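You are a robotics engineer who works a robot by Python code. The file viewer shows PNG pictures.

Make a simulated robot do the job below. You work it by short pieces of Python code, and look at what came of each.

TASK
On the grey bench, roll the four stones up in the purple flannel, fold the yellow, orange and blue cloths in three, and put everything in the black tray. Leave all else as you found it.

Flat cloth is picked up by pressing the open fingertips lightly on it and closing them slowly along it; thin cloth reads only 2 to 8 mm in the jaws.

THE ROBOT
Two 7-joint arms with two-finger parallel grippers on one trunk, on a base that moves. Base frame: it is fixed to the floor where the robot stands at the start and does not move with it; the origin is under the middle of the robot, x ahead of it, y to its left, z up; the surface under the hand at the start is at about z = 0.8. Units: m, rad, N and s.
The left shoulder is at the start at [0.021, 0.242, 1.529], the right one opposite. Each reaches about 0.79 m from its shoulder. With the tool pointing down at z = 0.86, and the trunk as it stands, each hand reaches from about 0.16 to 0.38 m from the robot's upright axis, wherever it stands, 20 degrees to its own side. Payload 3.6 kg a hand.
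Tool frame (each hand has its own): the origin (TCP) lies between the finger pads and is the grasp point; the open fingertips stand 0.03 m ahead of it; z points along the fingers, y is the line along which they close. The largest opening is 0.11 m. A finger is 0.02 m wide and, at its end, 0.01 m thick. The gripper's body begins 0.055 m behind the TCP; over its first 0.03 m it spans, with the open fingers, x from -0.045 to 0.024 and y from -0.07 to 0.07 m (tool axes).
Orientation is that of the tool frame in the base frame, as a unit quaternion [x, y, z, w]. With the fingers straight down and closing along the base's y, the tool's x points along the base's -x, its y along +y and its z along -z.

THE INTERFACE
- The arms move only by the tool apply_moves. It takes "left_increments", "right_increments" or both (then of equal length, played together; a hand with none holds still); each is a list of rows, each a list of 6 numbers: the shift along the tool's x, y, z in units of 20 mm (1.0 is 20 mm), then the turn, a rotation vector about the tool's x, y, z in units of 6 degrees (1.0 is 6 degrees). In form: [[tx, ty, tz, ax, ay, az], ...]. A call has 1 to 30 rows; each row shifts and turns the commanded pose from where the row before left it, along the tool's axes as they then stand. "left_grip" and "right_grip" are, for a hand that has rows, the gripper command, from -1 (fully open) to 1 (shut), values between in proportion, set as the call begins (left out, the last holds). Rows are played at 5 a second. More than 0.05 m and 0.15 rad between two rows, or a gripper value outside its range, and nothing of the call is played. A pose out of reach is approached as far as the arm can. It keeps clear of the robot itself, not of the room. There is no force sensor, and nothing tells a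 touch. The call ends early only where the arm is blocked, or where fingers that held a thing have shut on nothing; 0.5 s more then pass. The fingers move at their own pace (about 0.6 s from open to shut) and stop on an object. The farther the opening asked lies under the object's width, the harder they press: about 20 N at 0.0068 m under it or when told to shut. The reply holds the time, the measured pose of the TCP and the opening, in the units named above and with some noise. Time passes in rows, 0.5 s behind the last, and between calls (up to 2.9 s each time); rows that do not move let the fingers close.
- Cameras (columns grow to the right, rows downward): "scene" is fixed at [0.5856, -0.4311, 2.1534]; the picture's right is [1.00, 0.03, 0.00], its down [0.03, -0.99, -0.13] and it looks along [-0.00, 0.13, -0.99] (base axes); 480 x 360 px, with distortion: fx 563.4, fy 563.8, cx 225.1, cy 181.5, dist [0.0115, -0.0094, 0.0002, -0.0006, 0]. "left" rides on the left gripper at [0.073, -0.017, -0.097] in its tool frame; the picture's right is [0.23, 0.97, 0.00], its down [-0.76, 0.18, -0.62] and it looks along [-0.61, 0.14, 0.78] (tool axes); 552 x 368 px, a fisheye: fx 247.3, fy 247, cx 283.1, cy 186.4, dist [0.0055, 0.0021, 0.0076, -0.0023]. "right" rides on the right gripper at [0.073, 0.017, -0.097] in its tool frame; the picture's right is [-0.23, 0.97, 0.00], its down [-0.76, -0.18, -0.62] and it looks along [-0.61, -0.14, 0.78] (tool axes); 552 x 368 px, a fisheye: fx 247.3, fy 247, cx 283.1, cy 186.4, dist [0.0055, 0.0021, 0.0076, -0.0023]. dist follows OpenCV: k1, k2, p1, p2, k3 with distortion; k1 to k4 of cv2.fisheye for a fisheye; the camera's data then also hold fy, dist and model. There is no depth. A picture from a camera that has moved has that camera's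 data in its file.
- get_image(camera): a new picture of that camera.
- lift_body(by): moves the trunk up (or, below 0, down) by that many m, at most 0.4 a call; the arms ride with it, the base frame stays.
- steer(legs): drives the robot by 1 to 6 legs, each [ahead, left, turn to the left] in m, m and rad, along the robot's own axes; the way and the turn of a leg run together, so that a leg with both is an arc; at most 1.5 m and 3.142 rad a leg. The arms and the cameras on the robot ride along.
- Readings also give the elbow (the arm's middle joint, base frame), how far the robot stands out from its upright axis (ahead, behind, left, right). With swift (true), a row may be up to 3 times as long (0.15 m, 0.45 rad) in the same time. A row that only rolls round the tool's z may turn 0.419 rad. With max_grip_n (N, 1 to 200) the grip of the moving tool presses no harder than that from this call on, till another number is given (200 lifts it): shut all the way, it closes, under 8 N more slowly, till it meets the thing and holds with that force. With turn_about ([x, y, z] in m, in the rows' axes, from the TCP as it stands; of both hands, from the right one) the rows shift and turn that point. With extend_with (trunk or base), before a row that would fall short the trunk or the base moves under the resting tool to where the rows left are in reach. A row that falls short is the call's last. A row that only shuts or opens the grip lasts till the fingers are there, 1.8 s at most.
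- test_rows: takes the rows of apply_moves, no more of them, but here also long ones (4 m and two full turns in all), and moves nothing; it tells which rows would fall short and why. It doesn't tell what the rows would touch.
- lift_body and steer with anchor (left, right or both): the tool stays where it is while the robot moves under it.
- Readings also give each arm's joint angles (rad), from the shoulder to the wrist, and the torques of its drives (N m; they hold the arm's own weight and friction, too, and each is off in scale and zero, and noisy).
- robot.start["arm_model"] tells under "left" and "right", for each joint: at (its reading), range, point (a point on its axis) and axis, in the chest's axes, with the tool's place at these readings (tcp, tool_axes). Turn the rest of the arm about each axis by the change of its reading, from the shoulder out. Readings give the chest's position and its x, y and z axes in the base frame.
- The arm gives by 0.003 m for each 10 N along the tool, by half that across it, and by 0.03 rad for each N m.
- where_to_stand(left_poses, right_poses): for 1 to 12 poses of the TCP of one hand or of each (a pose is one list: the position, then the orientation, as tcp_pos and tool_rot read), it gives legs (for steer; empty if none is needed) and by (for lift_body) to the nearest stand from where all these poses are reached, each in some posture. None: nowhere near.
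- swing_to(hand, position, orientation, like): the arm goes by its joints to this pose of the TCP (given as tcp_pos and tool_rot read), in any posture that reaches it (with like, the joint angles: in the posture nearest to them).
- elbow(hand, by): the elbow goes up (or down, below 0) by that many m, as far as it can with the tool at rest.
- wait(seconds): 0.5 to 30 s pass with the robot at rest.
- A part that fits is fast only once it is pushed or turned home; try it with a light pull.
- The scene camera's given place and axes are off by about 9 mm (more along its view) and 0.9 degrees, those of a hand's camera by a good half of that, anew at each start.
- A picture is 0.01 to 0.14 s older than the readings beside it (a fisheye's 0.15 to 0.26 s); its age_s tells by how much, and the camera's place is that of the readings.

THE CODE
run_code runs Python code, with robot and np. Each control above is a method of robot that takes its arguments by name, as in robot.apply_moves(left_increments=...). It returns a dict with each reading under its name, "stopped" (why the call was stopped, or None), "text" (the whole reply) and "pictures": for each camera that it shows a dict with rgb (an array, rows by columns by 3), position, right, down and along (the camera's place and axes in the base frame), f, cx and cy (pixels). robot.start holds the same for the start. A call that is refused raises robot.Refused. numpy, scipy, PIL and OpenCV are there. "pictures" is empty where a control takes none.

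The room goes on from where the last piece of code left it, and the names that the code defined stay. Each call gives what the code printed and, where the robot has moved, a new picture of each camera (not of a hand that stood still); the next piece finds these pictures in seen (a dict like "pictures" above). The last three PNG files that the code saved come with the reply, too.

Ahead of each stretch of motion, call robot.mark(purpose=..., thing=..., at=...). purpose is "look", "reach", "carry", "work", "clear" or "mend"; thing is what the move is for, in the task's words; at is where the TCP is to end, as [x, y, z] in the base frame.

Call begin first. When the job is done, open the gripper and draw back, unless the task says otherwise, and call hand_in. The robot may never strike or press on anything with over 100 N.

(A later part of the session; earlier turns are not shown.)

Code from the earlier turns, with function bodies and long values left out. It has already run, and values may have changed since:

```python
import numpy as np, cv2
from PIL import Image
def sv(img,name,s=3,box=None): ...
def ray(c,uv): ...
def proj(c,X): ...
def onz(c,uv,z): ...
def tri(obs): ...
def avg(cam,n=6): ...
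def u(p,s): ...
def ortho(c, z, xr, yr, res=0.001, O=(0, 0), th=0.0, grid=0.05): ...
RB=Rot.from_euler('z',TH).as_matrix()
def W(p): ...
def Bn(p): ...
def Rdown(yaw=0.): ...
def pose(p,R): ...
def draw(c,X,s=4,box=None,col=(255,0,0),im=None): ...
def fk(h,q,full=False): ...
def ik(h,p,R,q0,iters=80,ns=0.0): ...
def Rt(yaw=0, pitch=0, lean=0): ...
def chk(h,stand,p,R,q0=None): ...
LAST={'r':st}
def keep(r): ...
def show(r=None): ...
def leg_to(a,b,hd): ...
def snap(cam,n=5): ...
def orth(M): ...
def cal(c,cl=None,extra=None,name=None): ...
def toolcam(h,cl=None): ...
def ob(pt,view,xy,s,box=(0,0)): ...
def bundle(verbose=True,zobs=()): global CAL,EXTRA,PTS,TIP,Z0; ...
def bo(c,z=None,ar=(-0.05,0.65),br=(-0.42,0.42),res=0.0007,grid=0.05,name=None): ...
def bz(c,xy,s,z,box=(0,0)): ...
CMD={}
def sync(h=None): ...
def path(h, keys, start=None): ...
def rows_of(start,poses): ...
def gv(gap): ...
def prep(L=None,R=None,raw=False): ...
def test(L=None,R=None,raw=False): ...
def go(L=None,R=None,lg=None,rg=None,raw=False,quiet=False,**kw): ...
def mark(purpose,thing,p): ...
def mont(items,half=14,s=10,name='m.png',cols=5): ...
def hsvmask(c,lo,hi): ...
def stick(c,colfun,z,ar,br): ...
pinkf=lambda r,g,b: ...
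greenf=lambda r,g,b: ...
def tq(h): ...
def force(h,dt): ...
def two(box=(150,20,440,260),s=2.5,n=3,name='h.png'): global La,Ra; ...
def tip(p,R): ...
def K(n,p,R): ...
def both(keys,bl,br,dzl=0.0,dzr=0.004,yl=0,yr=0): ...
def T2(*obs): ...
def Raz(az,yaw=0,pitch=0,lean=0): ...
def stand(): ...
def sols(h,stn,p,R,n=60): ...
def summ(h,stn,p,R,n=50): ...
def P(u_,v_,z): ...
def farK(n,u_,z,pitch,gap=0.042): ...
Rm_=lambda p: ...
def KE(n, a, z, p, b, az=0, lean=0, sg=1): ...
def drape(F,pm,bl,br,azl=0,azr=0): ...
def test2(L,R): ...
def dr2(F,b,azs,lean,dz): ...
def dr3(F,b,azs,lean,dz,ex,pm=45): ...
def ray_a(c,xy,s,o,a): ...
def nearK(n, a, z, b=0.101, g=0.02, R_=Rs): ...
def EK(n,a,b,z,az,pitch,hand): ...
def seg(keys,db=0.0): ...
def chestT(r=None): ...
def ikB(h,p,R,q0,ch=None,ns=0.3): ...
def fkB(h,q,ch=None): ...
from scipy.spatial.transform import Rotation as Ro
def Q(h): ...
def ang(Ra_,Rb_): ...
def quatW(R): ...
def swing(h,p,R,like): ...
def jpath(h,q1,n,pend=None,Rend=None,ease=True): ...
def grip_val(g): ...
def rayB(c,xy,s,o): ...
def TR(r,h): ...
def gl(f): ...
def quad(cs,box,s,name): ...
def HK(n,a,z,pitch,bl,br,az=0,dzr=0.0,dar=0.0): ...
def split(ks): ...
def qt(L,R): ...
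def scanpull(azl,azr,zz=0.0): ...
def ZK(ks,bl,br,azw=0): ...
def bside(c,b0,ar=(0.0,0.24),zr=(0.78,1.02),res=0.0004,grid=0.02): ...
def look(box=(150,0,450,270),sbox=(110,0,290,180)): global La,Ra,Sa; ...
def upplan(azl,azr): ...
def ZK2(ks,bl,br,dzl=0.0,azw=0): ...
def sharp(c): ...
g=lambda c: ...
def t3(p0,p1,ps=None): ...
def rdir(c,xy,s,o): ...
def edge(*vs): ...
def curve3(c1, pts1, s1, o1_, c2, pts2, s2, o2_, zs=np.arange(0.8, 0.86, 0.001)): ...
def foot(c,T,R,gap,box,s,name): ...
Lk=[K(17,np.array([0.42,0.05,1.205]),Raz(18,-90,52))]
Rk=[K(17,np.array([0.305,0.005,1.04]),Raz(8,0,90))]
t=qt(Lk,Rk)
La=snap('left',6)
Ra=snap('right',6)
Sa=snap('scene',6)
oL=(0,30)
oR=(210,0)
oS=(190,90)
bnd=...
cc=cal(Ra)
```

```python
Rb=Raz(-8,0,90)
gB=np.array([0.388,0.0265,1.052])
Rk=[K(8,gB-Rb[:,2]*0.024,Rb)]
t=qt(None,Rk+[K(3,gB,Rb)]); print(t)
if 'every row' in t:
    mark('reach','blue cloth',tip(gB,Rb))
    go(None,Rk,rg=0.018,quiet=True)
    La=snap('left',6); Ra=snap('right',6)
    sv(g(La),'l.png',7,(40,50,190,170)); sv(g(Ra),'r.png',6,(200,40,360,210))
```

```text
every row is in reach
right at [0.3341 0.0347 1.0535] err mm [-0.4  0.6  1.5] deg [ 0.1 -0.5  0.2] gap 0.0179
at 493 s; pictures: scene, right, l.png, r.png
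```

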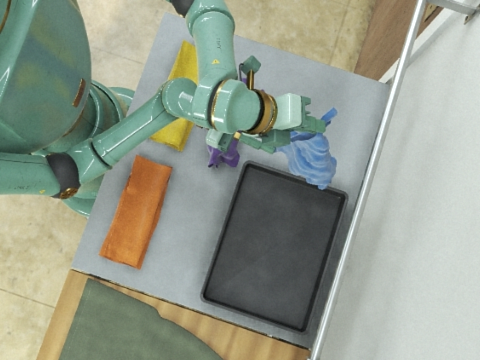

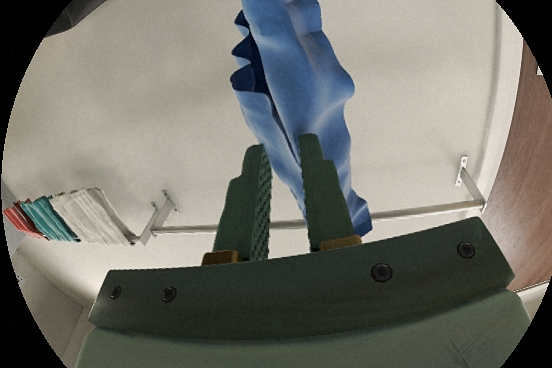

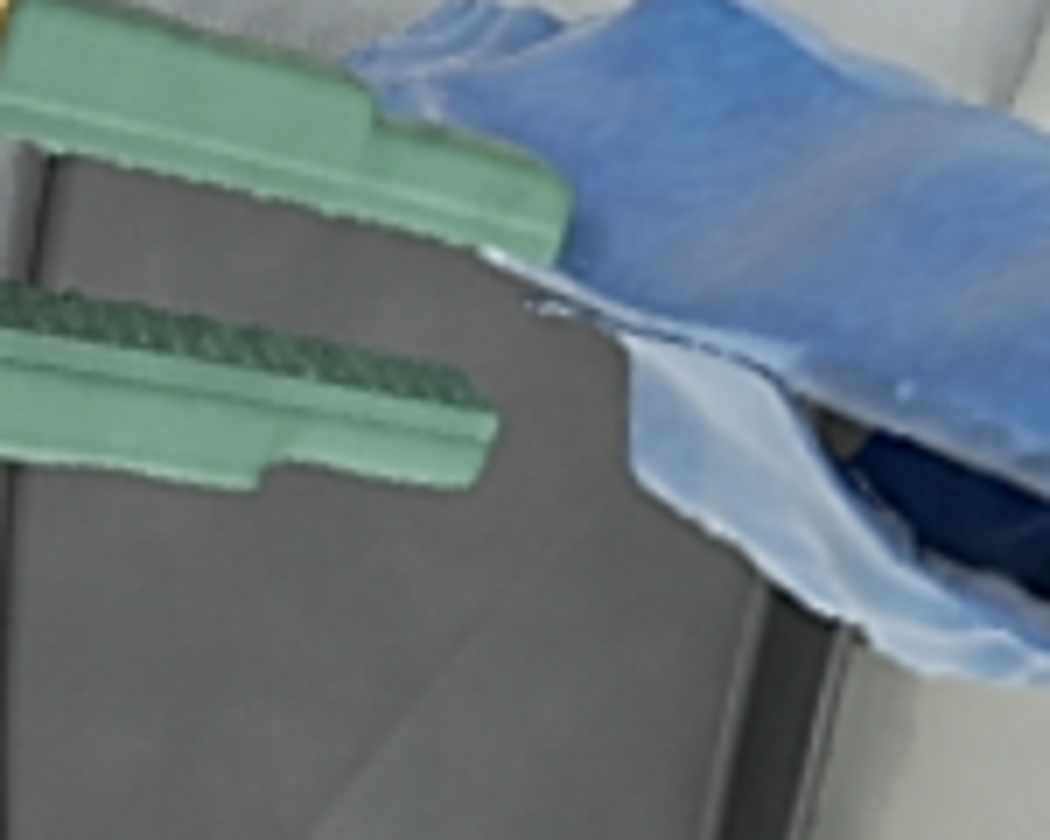

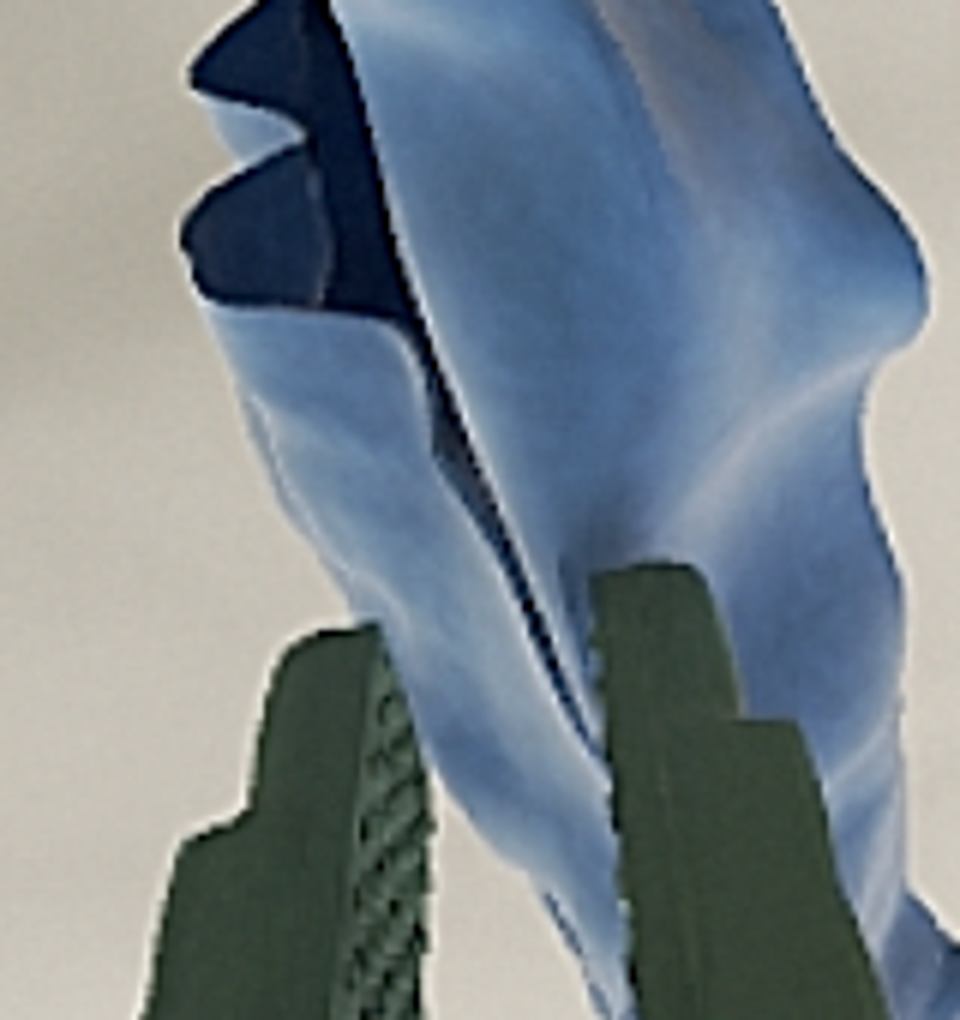

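```python
oL=(40,50); oR=(200,40)
pT,RT=TR(LAST['r'],'right'); pT=Bn(pT); RT=RB.T@RT; tp=pT+0.03*RT[:,2]
def loc(X): return np.round((np.array(X)[:3]-tp)@RT*1000,1)
X,e=T2((La,(527,303),7,oL),(Ra,(435,455),6,oR)); print('B',X,e,loc(X))
for row in curve3(La,[(600,316),(680,336),(740,358),(775,378)],7,oL,Ra,[(435,455),(470,515),(500,570),(545,680),(590,750),(615,790)],6,oR,np.arange(1.04,1.11,0.001)): print('e2',row,loc(row))
for row in curve3(Ra,[(395,240),(440,375),(480,480),(530,590),(580,720)],6,oR,La,[(480,250),(560,290),(640,320),(740,355),(800,385),(900,435)],7,oL,np.arange(0.99,1.11,0.001)): print('flank',row,loc(row))
```

```text
B [0.3705 0.0286 1.0332] [0.0007, 0.0007] [20.6 -1.1  6.7]
e2 [0.3667 0.0376 1.07   0.5   ] [-16.2   7.4   2. ]
e2 [ 0.3751  0.0377  1.076  17.4   ] [-22.2   8.6  10.3]
e2 [ 0.3819  0.0368  1.08   21.8   ] [-26.1   8.7  17.2]
e2 [ 0.3857  0.0356  1.083  18.    ] [-29.1   8.   21.2]
flank [0.3804 0.027  1.015  5.9   ] [38.9 -1.5 16.6]
flank [ 0.3771  0.0285  1.028  12.5   ] [25.8 -0.4 13.2]
flank [ 0.3715  0.0311  1.037  14.8   ] [16.8  1.5  7.4]
flank [ 0.3693  0.0336  1.048  11.2   ] [5.8 3.7 4.9]
flank [ 0.3644  0.0364  1.06   12.5   ] [-6.2  5.8 -0.2]
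at 493 s; pictures: none, as the robot has not moved
```

```python
Rb2=CMD['right'][1]@Ro.from_euler('z',-13,degrees=True).as_matrix()
t0=CMD['right'][0]+0.03*CMD['right'][1][:,2]
gB=t0+RT@np.array([0.005,-0.004,0.017])
mark('reach','blue cloth',tip(gB,Rb2))
go(None,[K(3,t0+RT@np.array([0.004,-0.0035,0.003]),Rb2),K(3,gB,Rb2)],quiet=True)
La=snap('left',6); Ra=snap('right',6)
sv(g(La),'l.png',7,(40,50,190,170)); sv(g(Ra),'r.png',6,(200,40,360,210))
```

```text
right at [0.3506 0.0277 1.0483] err mm [-0.3 -0.1  1.2] deg [-0.  -0.1  0.2] gap 0.0179
at 494 s; pictures: scene, right, l.png, r.png
```

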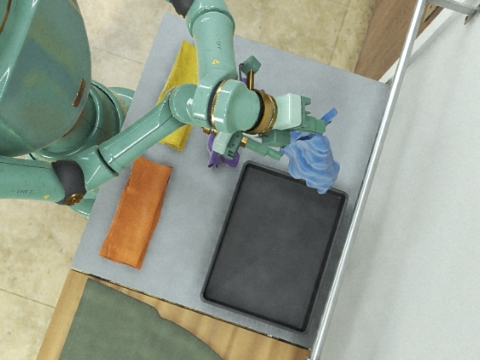

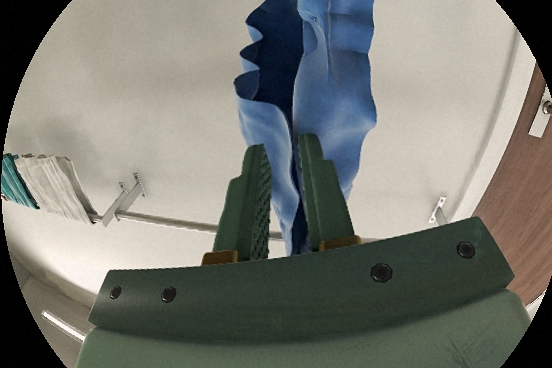

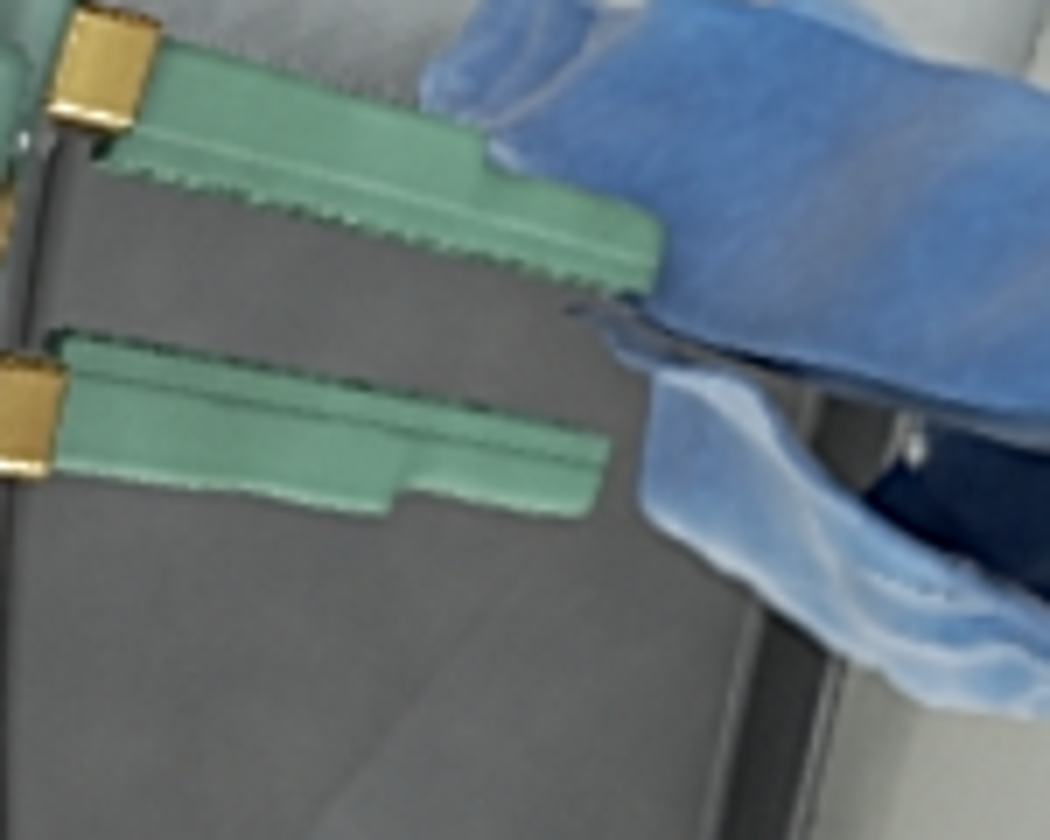

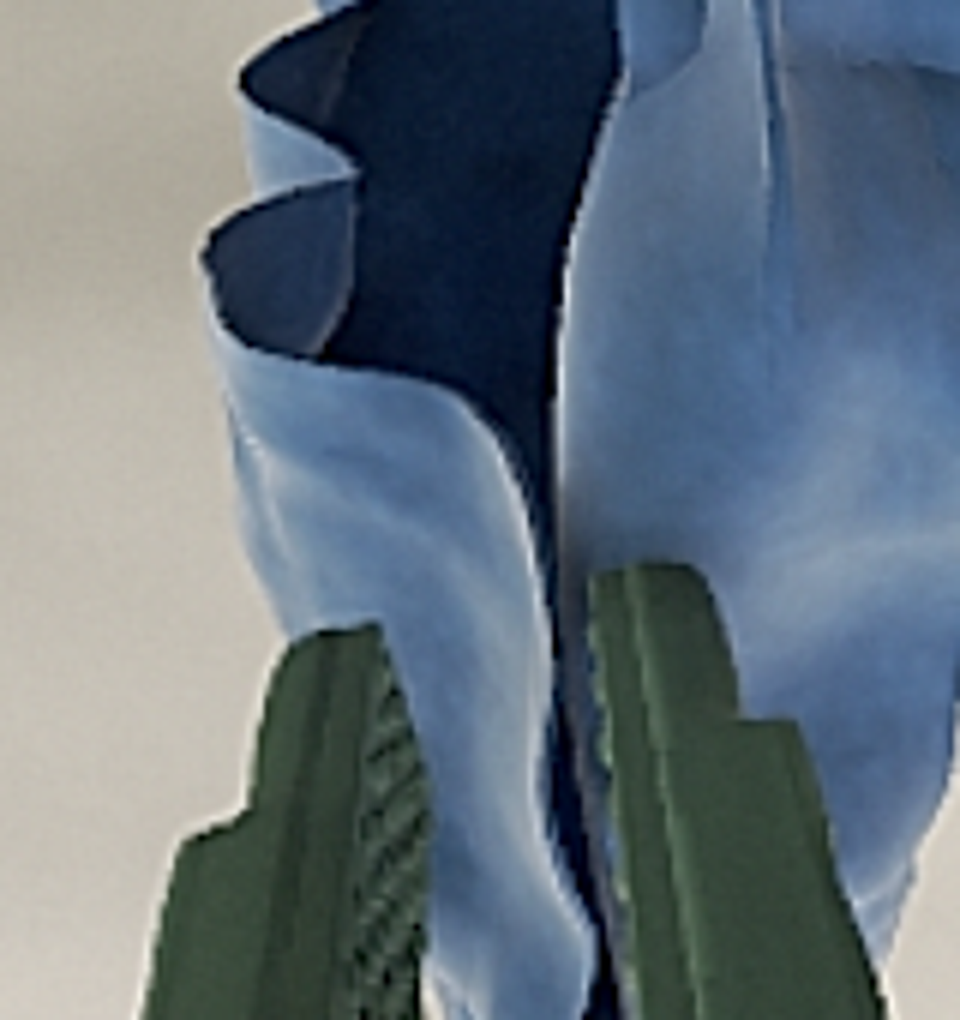

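```python
La=snap('left',8); Ra=snap('right',8)
pT,RT=TR(LAST['r'],'right'); pT=Bn(pT); RT=RB.T@RT; tp=pT+0.03*RT[:,2]
outl=[(450,390),(500,450),(530,530),(550,630),(548,720),(550,820),(595,940),(590,1020)]
for row in curve3(La,[(563,310),(600,325),(620,352),(650,370),(700,374),(745,378),(790,425)],7,oL,Ra,outl,6,oR,np.arange(1.02,1.11,0.001)): print('e2',row,loc(row))
im=cv2.resize(g(La)[75:125,100:160],None,fx=16,fy=16,interpolation=cv2.INTER_CUBIC).clip(0,255).astype(np.uint8); cc=cal(La)
for x in (-0.01,0.01):
    for y in (-0.009,0.009):
        for z in (0,-0.01):
            uv=(np.asarray(proj(cc,W(tp+RT@np.array([x,y,z])))).ravel()+0.5-np.array([100,75]))*16
            cv2.circle(im,(int(uv[0]),int(uv[1])),5,(255,0,0) if x<0 else (255,255,0),-1)
Image.fromarray(im).save('l.png'); sv(g(Ra),'r.png',10,(240,100,330,210))
```

```text
e2 [ 0.3741  0.03    1.039  21.6   ] [ 7.9  7.4 -7. ]
e2 [ 0.3789  0.0292  1.042  16.8   ] [ 5.   6.6 -2.1]
e2 [0.3701 0.0335 1.071  0.6   ] [-24.    3.1 -11.4]
e2 [0.3752 0.0314 1.07   0.3   ] [-22.7   1.9  -6. ]
e2 [0.3912 0.0264 1.052  1.4   ] [-4.5  3.3 10.5]
e2 [0.3983 0.0264 1.052  9.5   ] [-4.7  4.2 17.5]
e2 [0.3844 0.0326 1.092  1.4   ] [-44.6  -0.7   2.9]
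at 494 s; pictures: l.png, r.png
```

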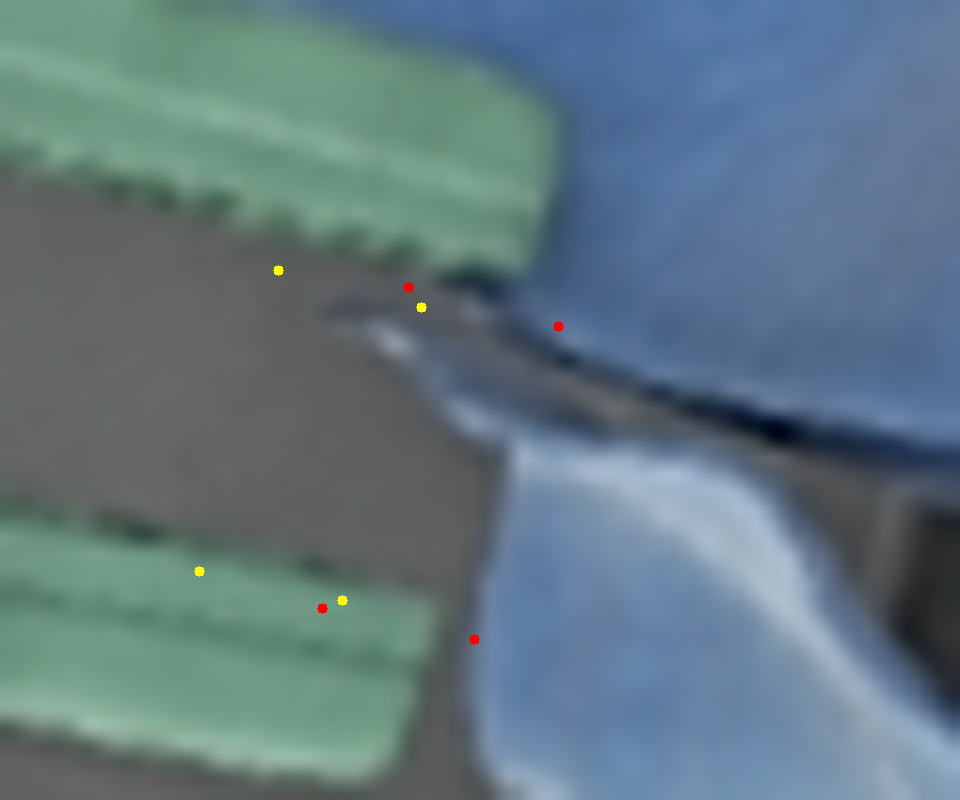

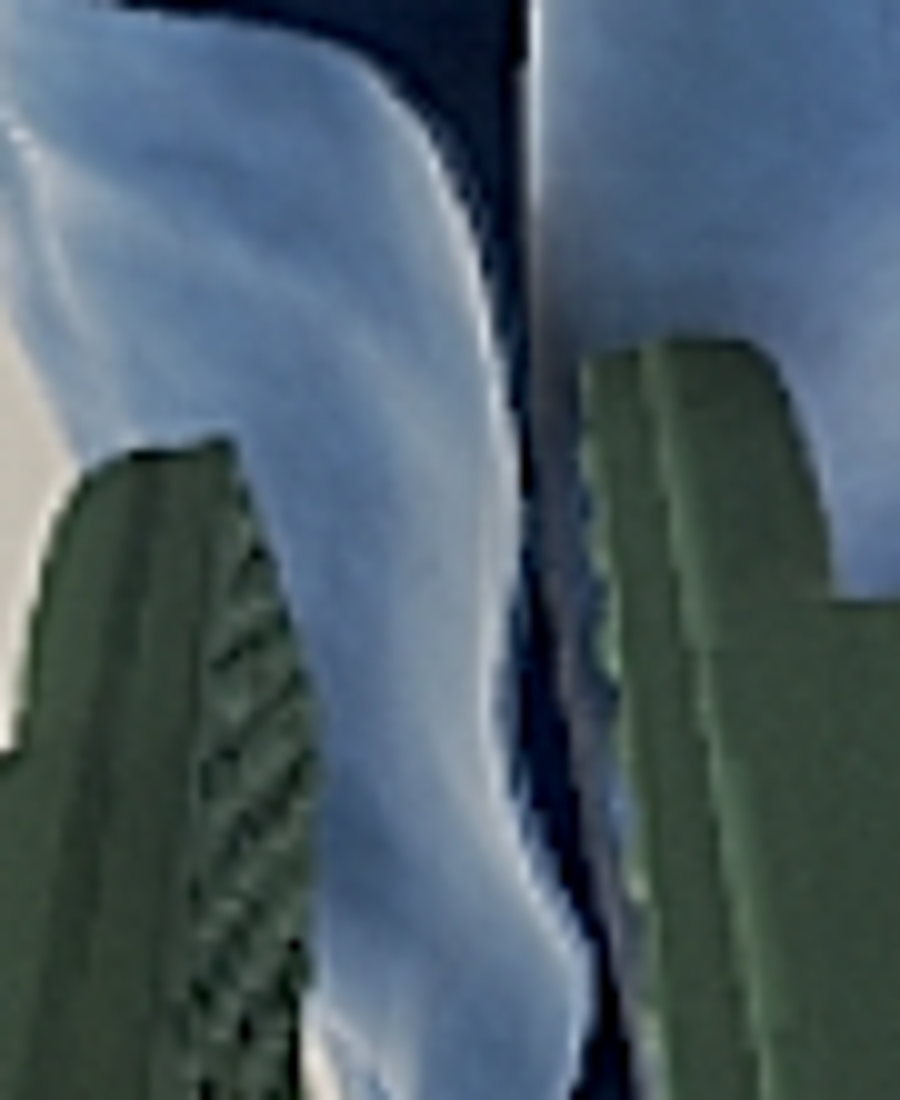

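```python
t0=CMD['right'][0]+0.03*CMD['right'][1][:,2]
gB=t0+RT@np.array([0.001,-0.004,0.018])
mark('reach','blue cloth',tip(gB,Rb2))
go(None,[K(4,gB,Rb2)],quiet=True)
La=snap('left',8); Ra=snap('right',8)
sv(g(La),'l.png',12,(95,65,175,135)); sv(g(Ra),'r.png',8,(230,80,340,210))
```

```text
right at [0.3679 0.0217 1.0484] err mm [-0.2  0.4  1.3] deg [-0.  -0.1  0.2] gap 0.0179
at 496 s; pictures: scene, right, l.png, r.png
```

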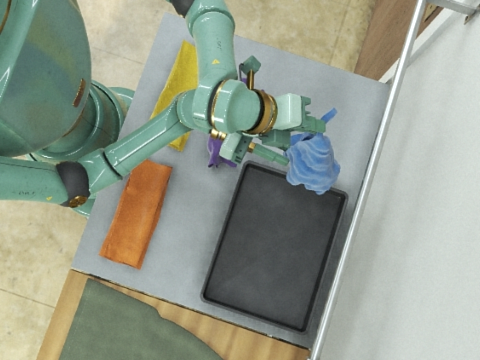

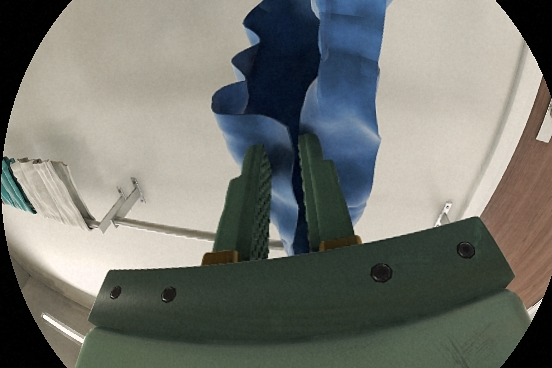

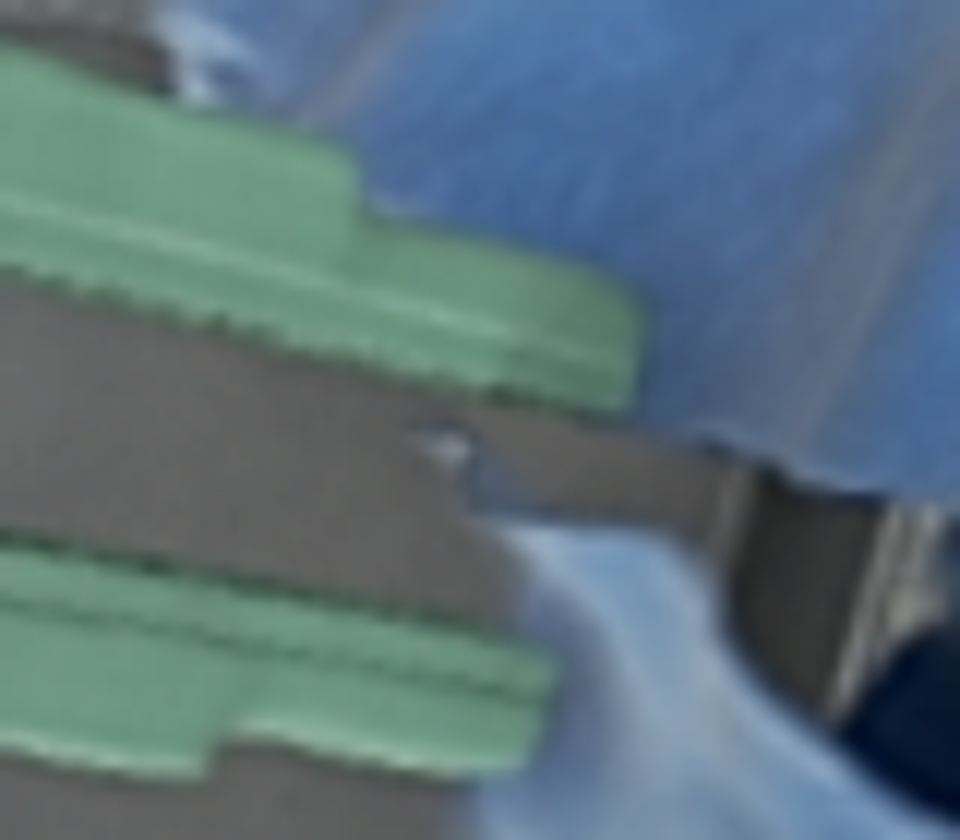

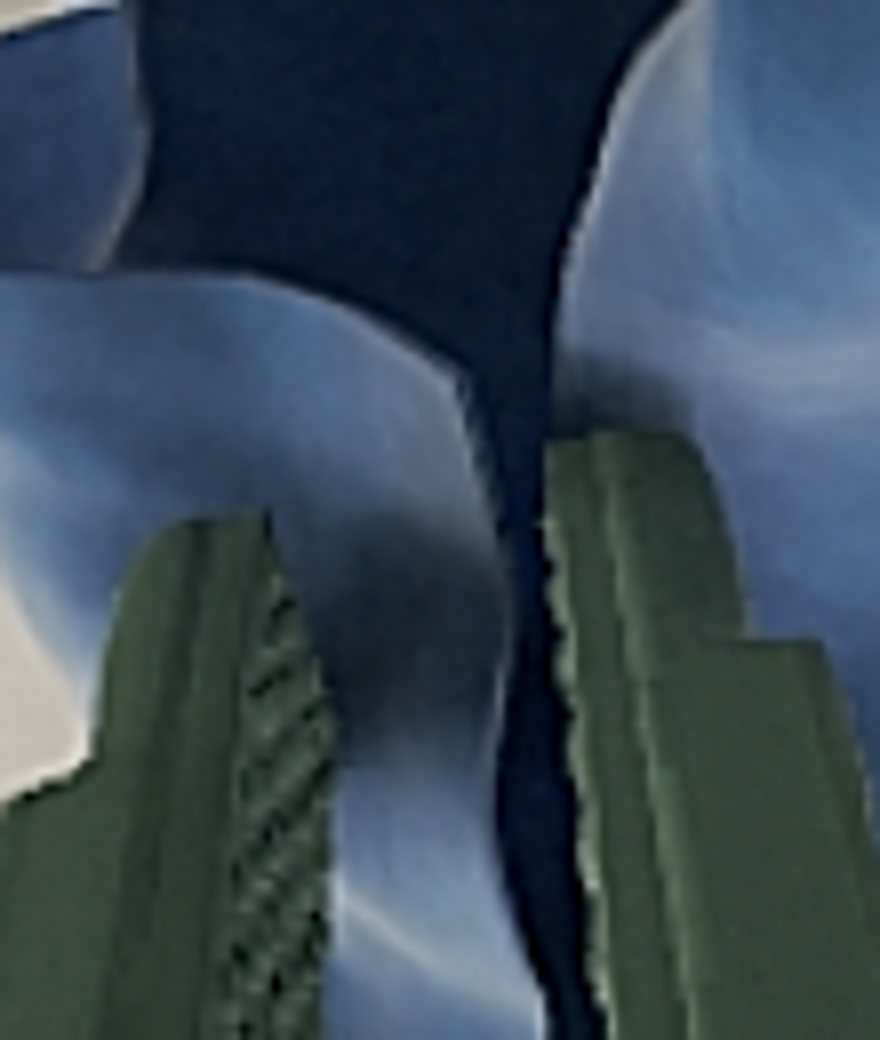

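```python
go(None,[(1,None,None)],rg=0,max_grip_n=20,quiet=True)
La=snap('left',6); Ra=snap('right',6)
sv(g(La),'l.png',12,(95,65,175,135)); sv(g(Ra),'r.png',8,(230,80,340,210))
pL=CMD['left'][0]+0.03*CMD['left'][1][:,2]; pR=CMD['right'][0]+0.03*CMD['right'][1][:,2]; print(pL,pR,np.linalg.norm(pL-pR))
def spread(n=24,end=(0.33,-0.02,1.17),pitch=58,d=0.158):
    m0=(pL+pR)/2; m1=np.array(end); v0=(pL-pR); d0=np.linalg.norm(v0); v0=v0/d0; v1=np.array([0,1.0,0])
    rv=np.cross(v0,v1); rv=rv/np.linalg.norm(rv)*np.arccos(v0@v1)
    L=[];R=[]
    RL0,RR0=CMD['left'][1],CMD['right'][1]; RL1,RR1=Raz(0,-90,pitch),Raz(0,90,pitch)
    wl=Ro.from_matrix(RL1@RL0.T).as_rotvec(); wr=Ro.from_matrix(RR1@RR0.T).as_rotvec()
    for i in range(1,n+1):
        s=i/n; s=0.35*s*s*(3-2*s)+0.65*s
        v=Ro.from_rotvec(rv*s).apply(v0); m=m0+(m1-m0)*s; dd=d0+(d-d0)*s-0.006*np.sin(np.pi*s)
        Rl=Ro.from_rotvec(wl*s).as_matrix()@RL0; Rr_=Ro.from_rotvec(wr*s).as_matrix()@RR0
        L.append((1,tip(m+v*dd/2,Rl),Rl)); R.append((1,tip(m-v*dd/2,Rr_),Rr_))
    return L,R
Lk,Rk=spread()
print(qt(Lk,Rk))
def boxpts(p,R):
    P_=[(x,y,z) for x in (-0.045,0.024) for y in (-0.06,0,0.06) for z in (-0.055,-0.09,-0.14)]+[(0.085,0,-0.097)]
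    return np.array([p+R@np.array(v) for v in P_])
print([round(float(np.min(np.linalg.norm(boxpts(l[1],l[2])[:,None]-boxpts(r_[1],r_[2])[None],axis=2))),3) for l,r_ in zip(Lk,Rk)])
```

```text
right at [0.3678 0.0212 1.0484] err mm [-0.4 -0.   1.3] deg [-0.  -0.1  0.2] gap 0.002
[0.42  0.05  1.205] [0.3979 0.0171 1.0471] 0.16282912296801408
every row is in reach
[0.104, 0.098, 0.091, 0.084, 0.078, 0.072, 0.067, 0.064, 0.062, 0.062, 0.059, 0.055, 0.051, 0.049, 0.05, 0.052, 0.055, 0.057, 0.059, 0.059, 0.06, 0.063, 0.065, 0.068]
at 498 s; pictures: scene, right, l.png, r.png
```

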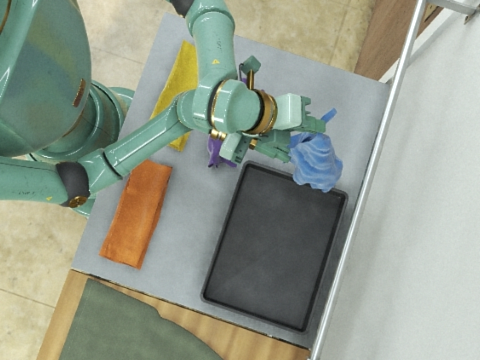

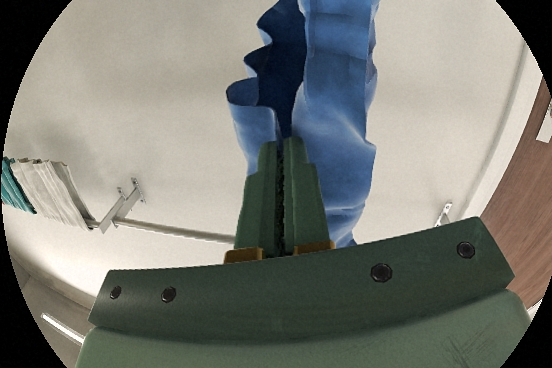

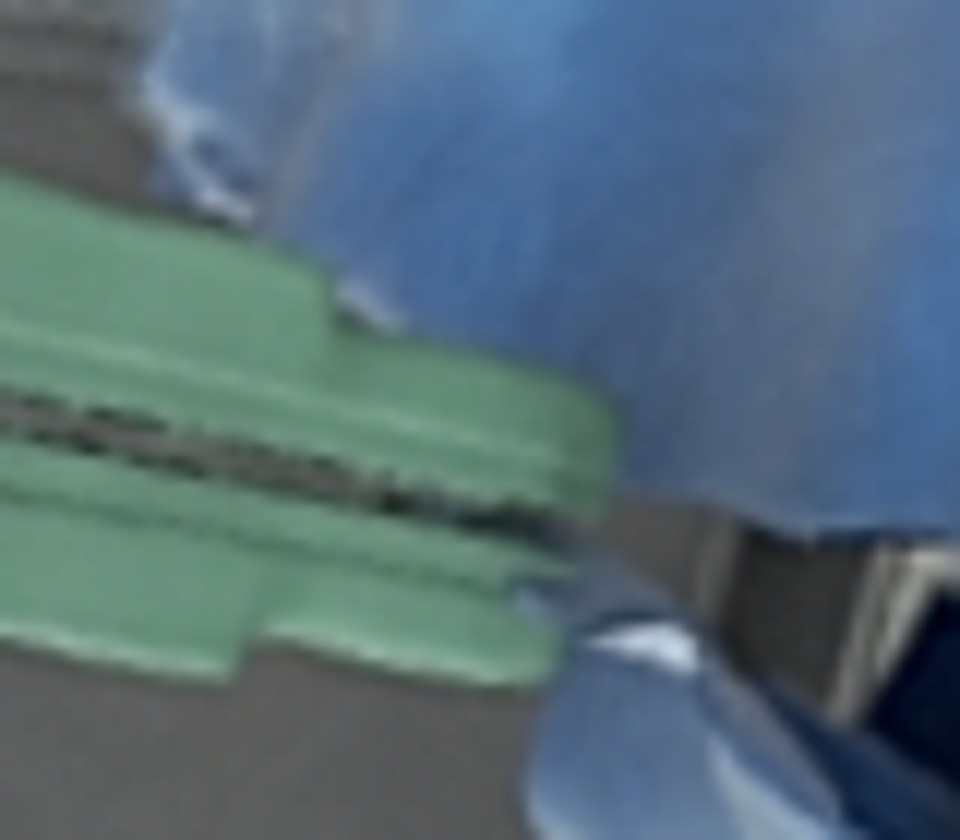

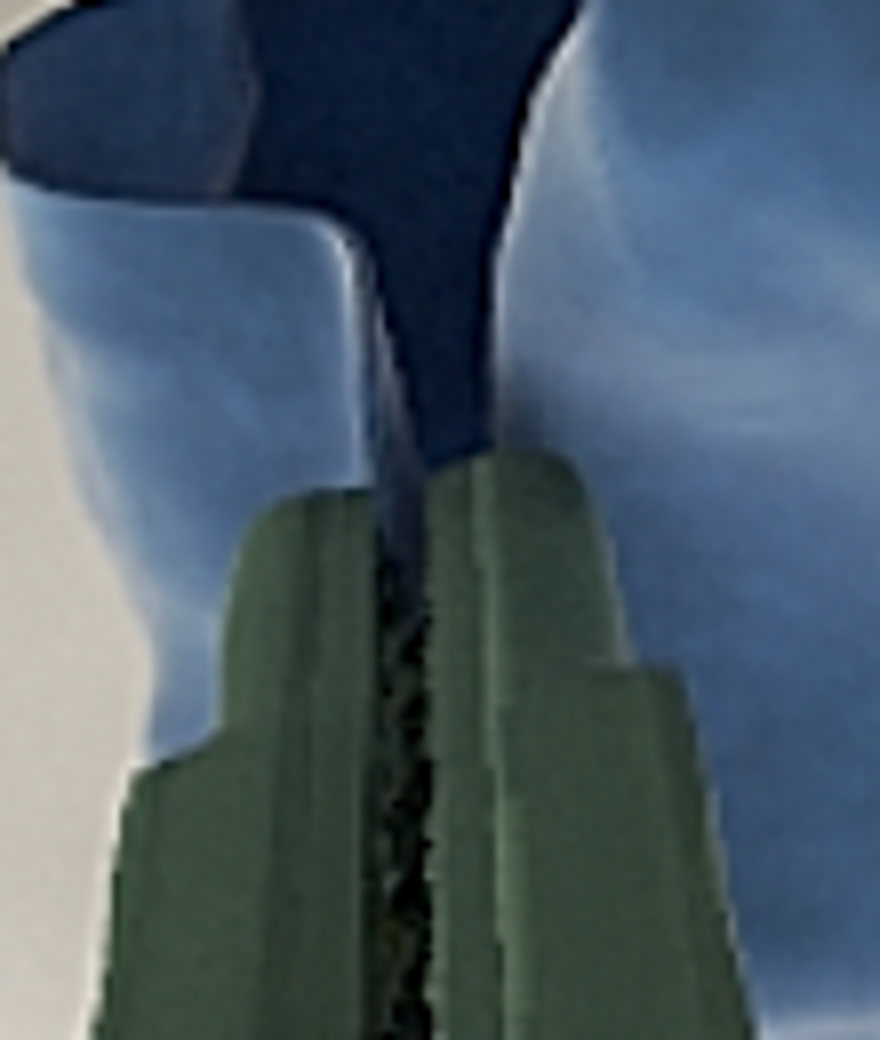

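```python
Lk,Rk=spread(24,(0.39,0.055,1.17),58,0.166)
t=qt(Lk,Rk); print(t)
if 'every row' in t:
    mark('carry','blue cloth',Lk[-1][1])
    go(Lk,Rk)
```

```text
every row is in reach
left at [0.3642 0.1367 1.1876] err mm [-0.3 -1.3  1.7] deg [0.  0.5 0. ] gap 0.002
right at [ 0.3637 -0.0284  1.1875] err mm [-0.8 -0.4  1.6] deg [ 0.2 -0.3 -0.2] gap 0.002
left B [0.3642 0.1367 1.1876] z [ 0.843  0.001 -0.538] y [ 0.538 -0.     0.843] gap 0.002 q [1.1, 0.43, -0.89, 1.95, 0.93, -1.98, 0.03] elb [0.1  0.37 1.15]
right B [ 0.3637 -0.0284  1.1875] z [ 0.851 -0.001 -0.525] y [-0.525  0.004 -0.851] gap 0.002 q [0.92, 0.03, -0.7, 1.83, 0.61, -2.08, -0.18] elb [ 0.09 -0.21  1.1 ]
t 504.4 base [-0.209  0.018] 0.4 chest z 1.288 out [0.6, 0.31, 0.42, 0.31] stopped None
at 504 s; pictures: scene, right, left
```

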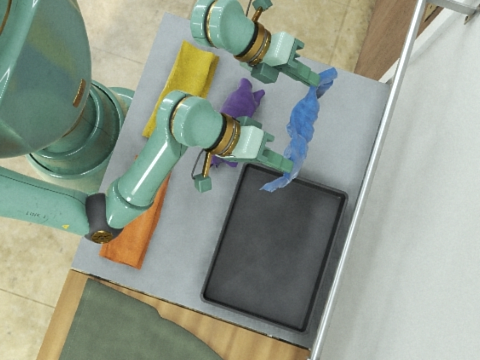

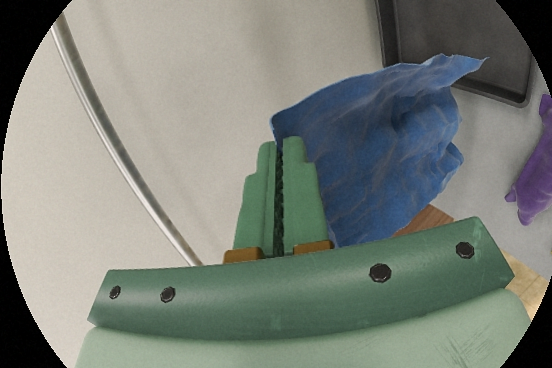

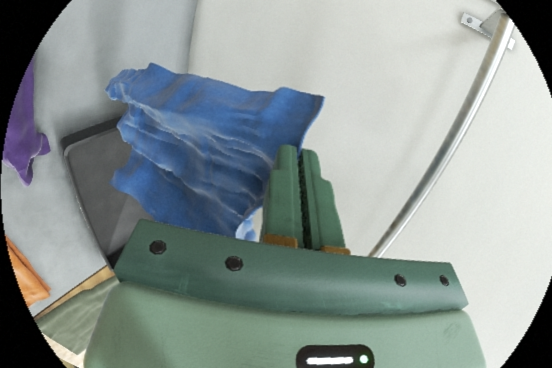

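```python
La=snap('left',4); Ra=snap('right',4); Sa=snap('scene',4)
sv(g(La),'l.png',4,(90,20,350,250)); sv(g(Ra),'r.png',4,(245,25,495,255)); sv(g(Sa),'s.png',6,(230,40,370,200))
```

```text
at 506 s; pictures: l.png, r.png, s.png
```

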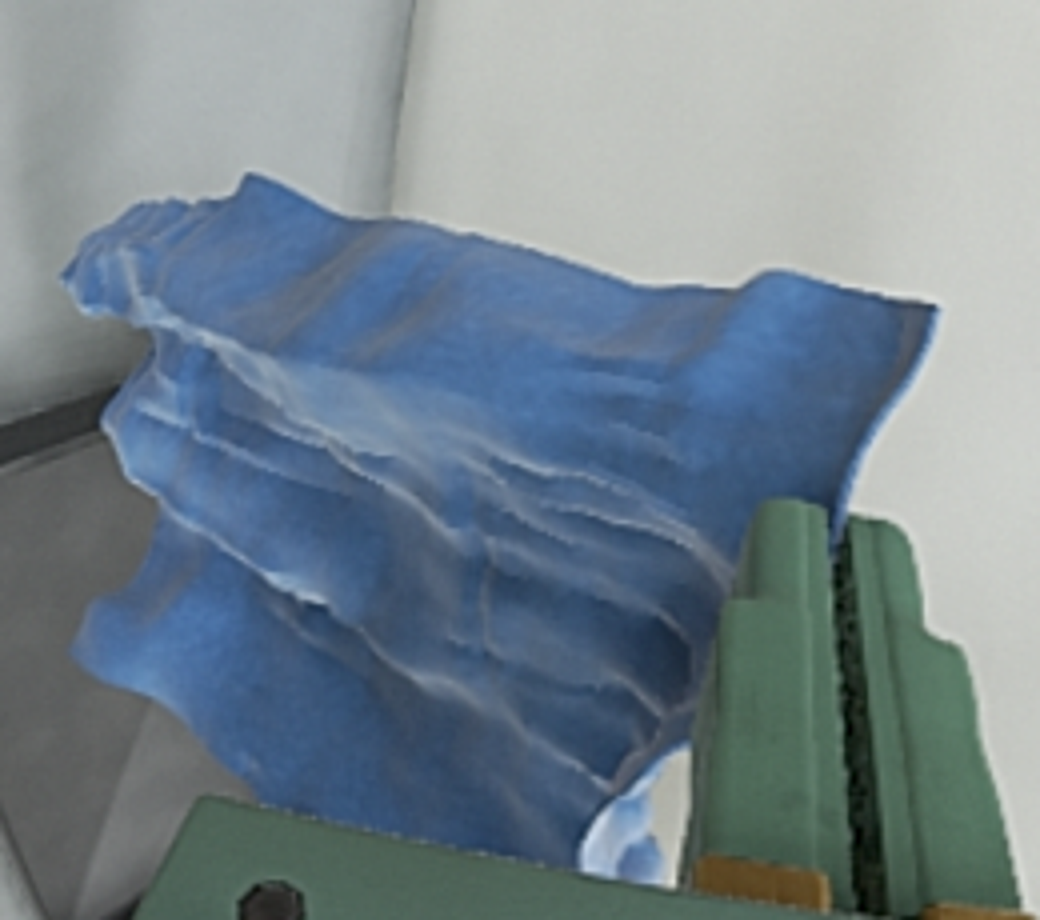

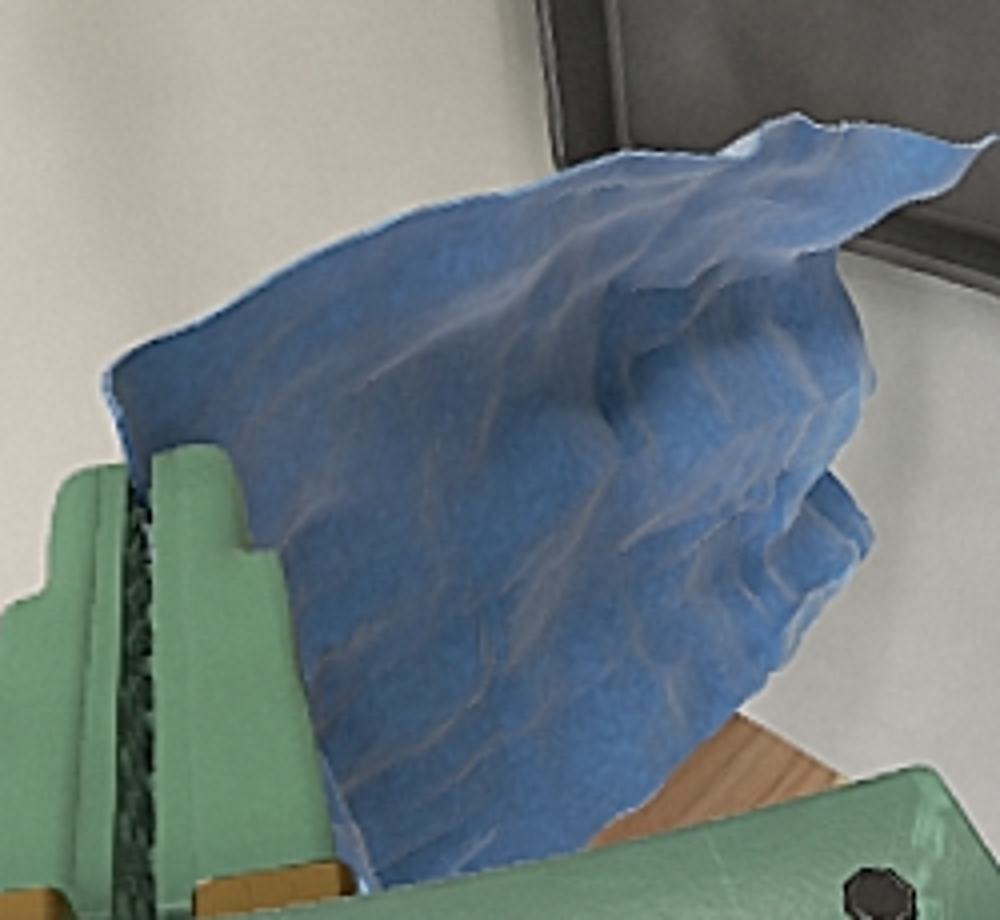

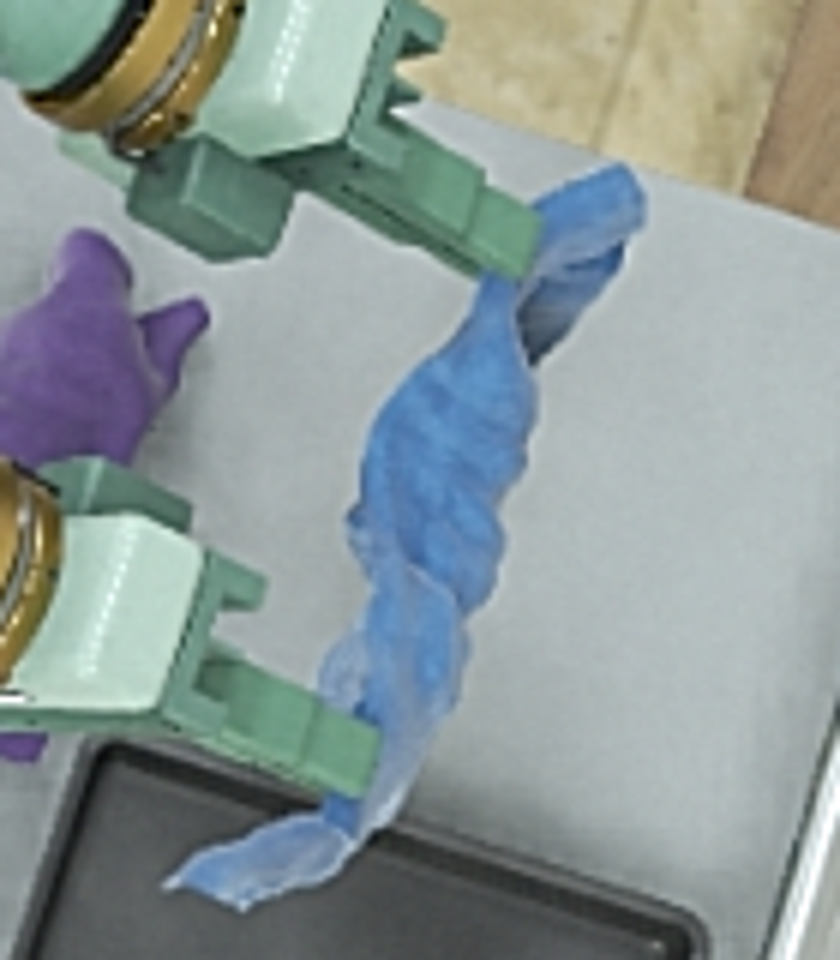

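```python
mark('carry','blue cloth',np.array([0.49,0.252,1.15]))
sh=np.array([-0.212+0.209,0.16-0.018,0])
Lk=[K(9,np.array([0.47,0.252,1.15])-sh,Raz(0,-90,62))]; Rk=[K(9,np.array([0.47,0.072,1.15])-sh,Raz(0,90,62))]
t=qt(Lk,Rk); print(t)
if 'every row' in t:
    go(Lk,Rk,quiet=True)
    keep(robot.steer(legs=[leg_to(-0.212,0.16,0)])); sync()
    keep(robot.lift_body(by=-0.15,anchor='both')); sync(); show()
    La=snap('left',4); Ra=snap('right',4); Sa=snap('scene',4)
    sv(g(La),'l.png',4,(70,20,350,250)); sv(g(Ra),'r.png',4,(245,25,515,255)); sv(g(Sa),'s.png',6,(280,0,420,160))
```

```text
every row is in reach
left at [0.4455 0.1091 1.1652] err mm [-1.  -0.9  1.1] deg [-0.2  0.3 -0.1] gap 0.002
right at [ 0.4458 -0.0704  1.1656] err mm [-0.7 -0.4  1.5] deg [ 0.3 -0.3 -0. ] gap 0.002
left B [0.4428 0.2469 1.1657] z [ 0.881 -0.007 -0.474] y [0.474 0.002 0.881] gap 0.002 q [1.48, 0.22, -0.77, 1.7, 1.01, -2.08, -0.08] elb [0.18 0.45 1.07]
right B [0.4417 0.0672 1.1661] z [ 0.886 -0.003 -0.464] y [-0.464  0.007 -0.886] gap 0.002 q [1.32, 0.01, -0.52, 1.7, 0.77, -2.15, -0.3] elb [ 0.17 -0.07  1.02]
t 512.9 base [-0.21   0.157] -0.1 chest z 1.1391 out [0.68, 0.31, 0.36, 0.3] stopped None
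at 513 s; pictures: scene, right, left, l.png, r.png, s.png
```

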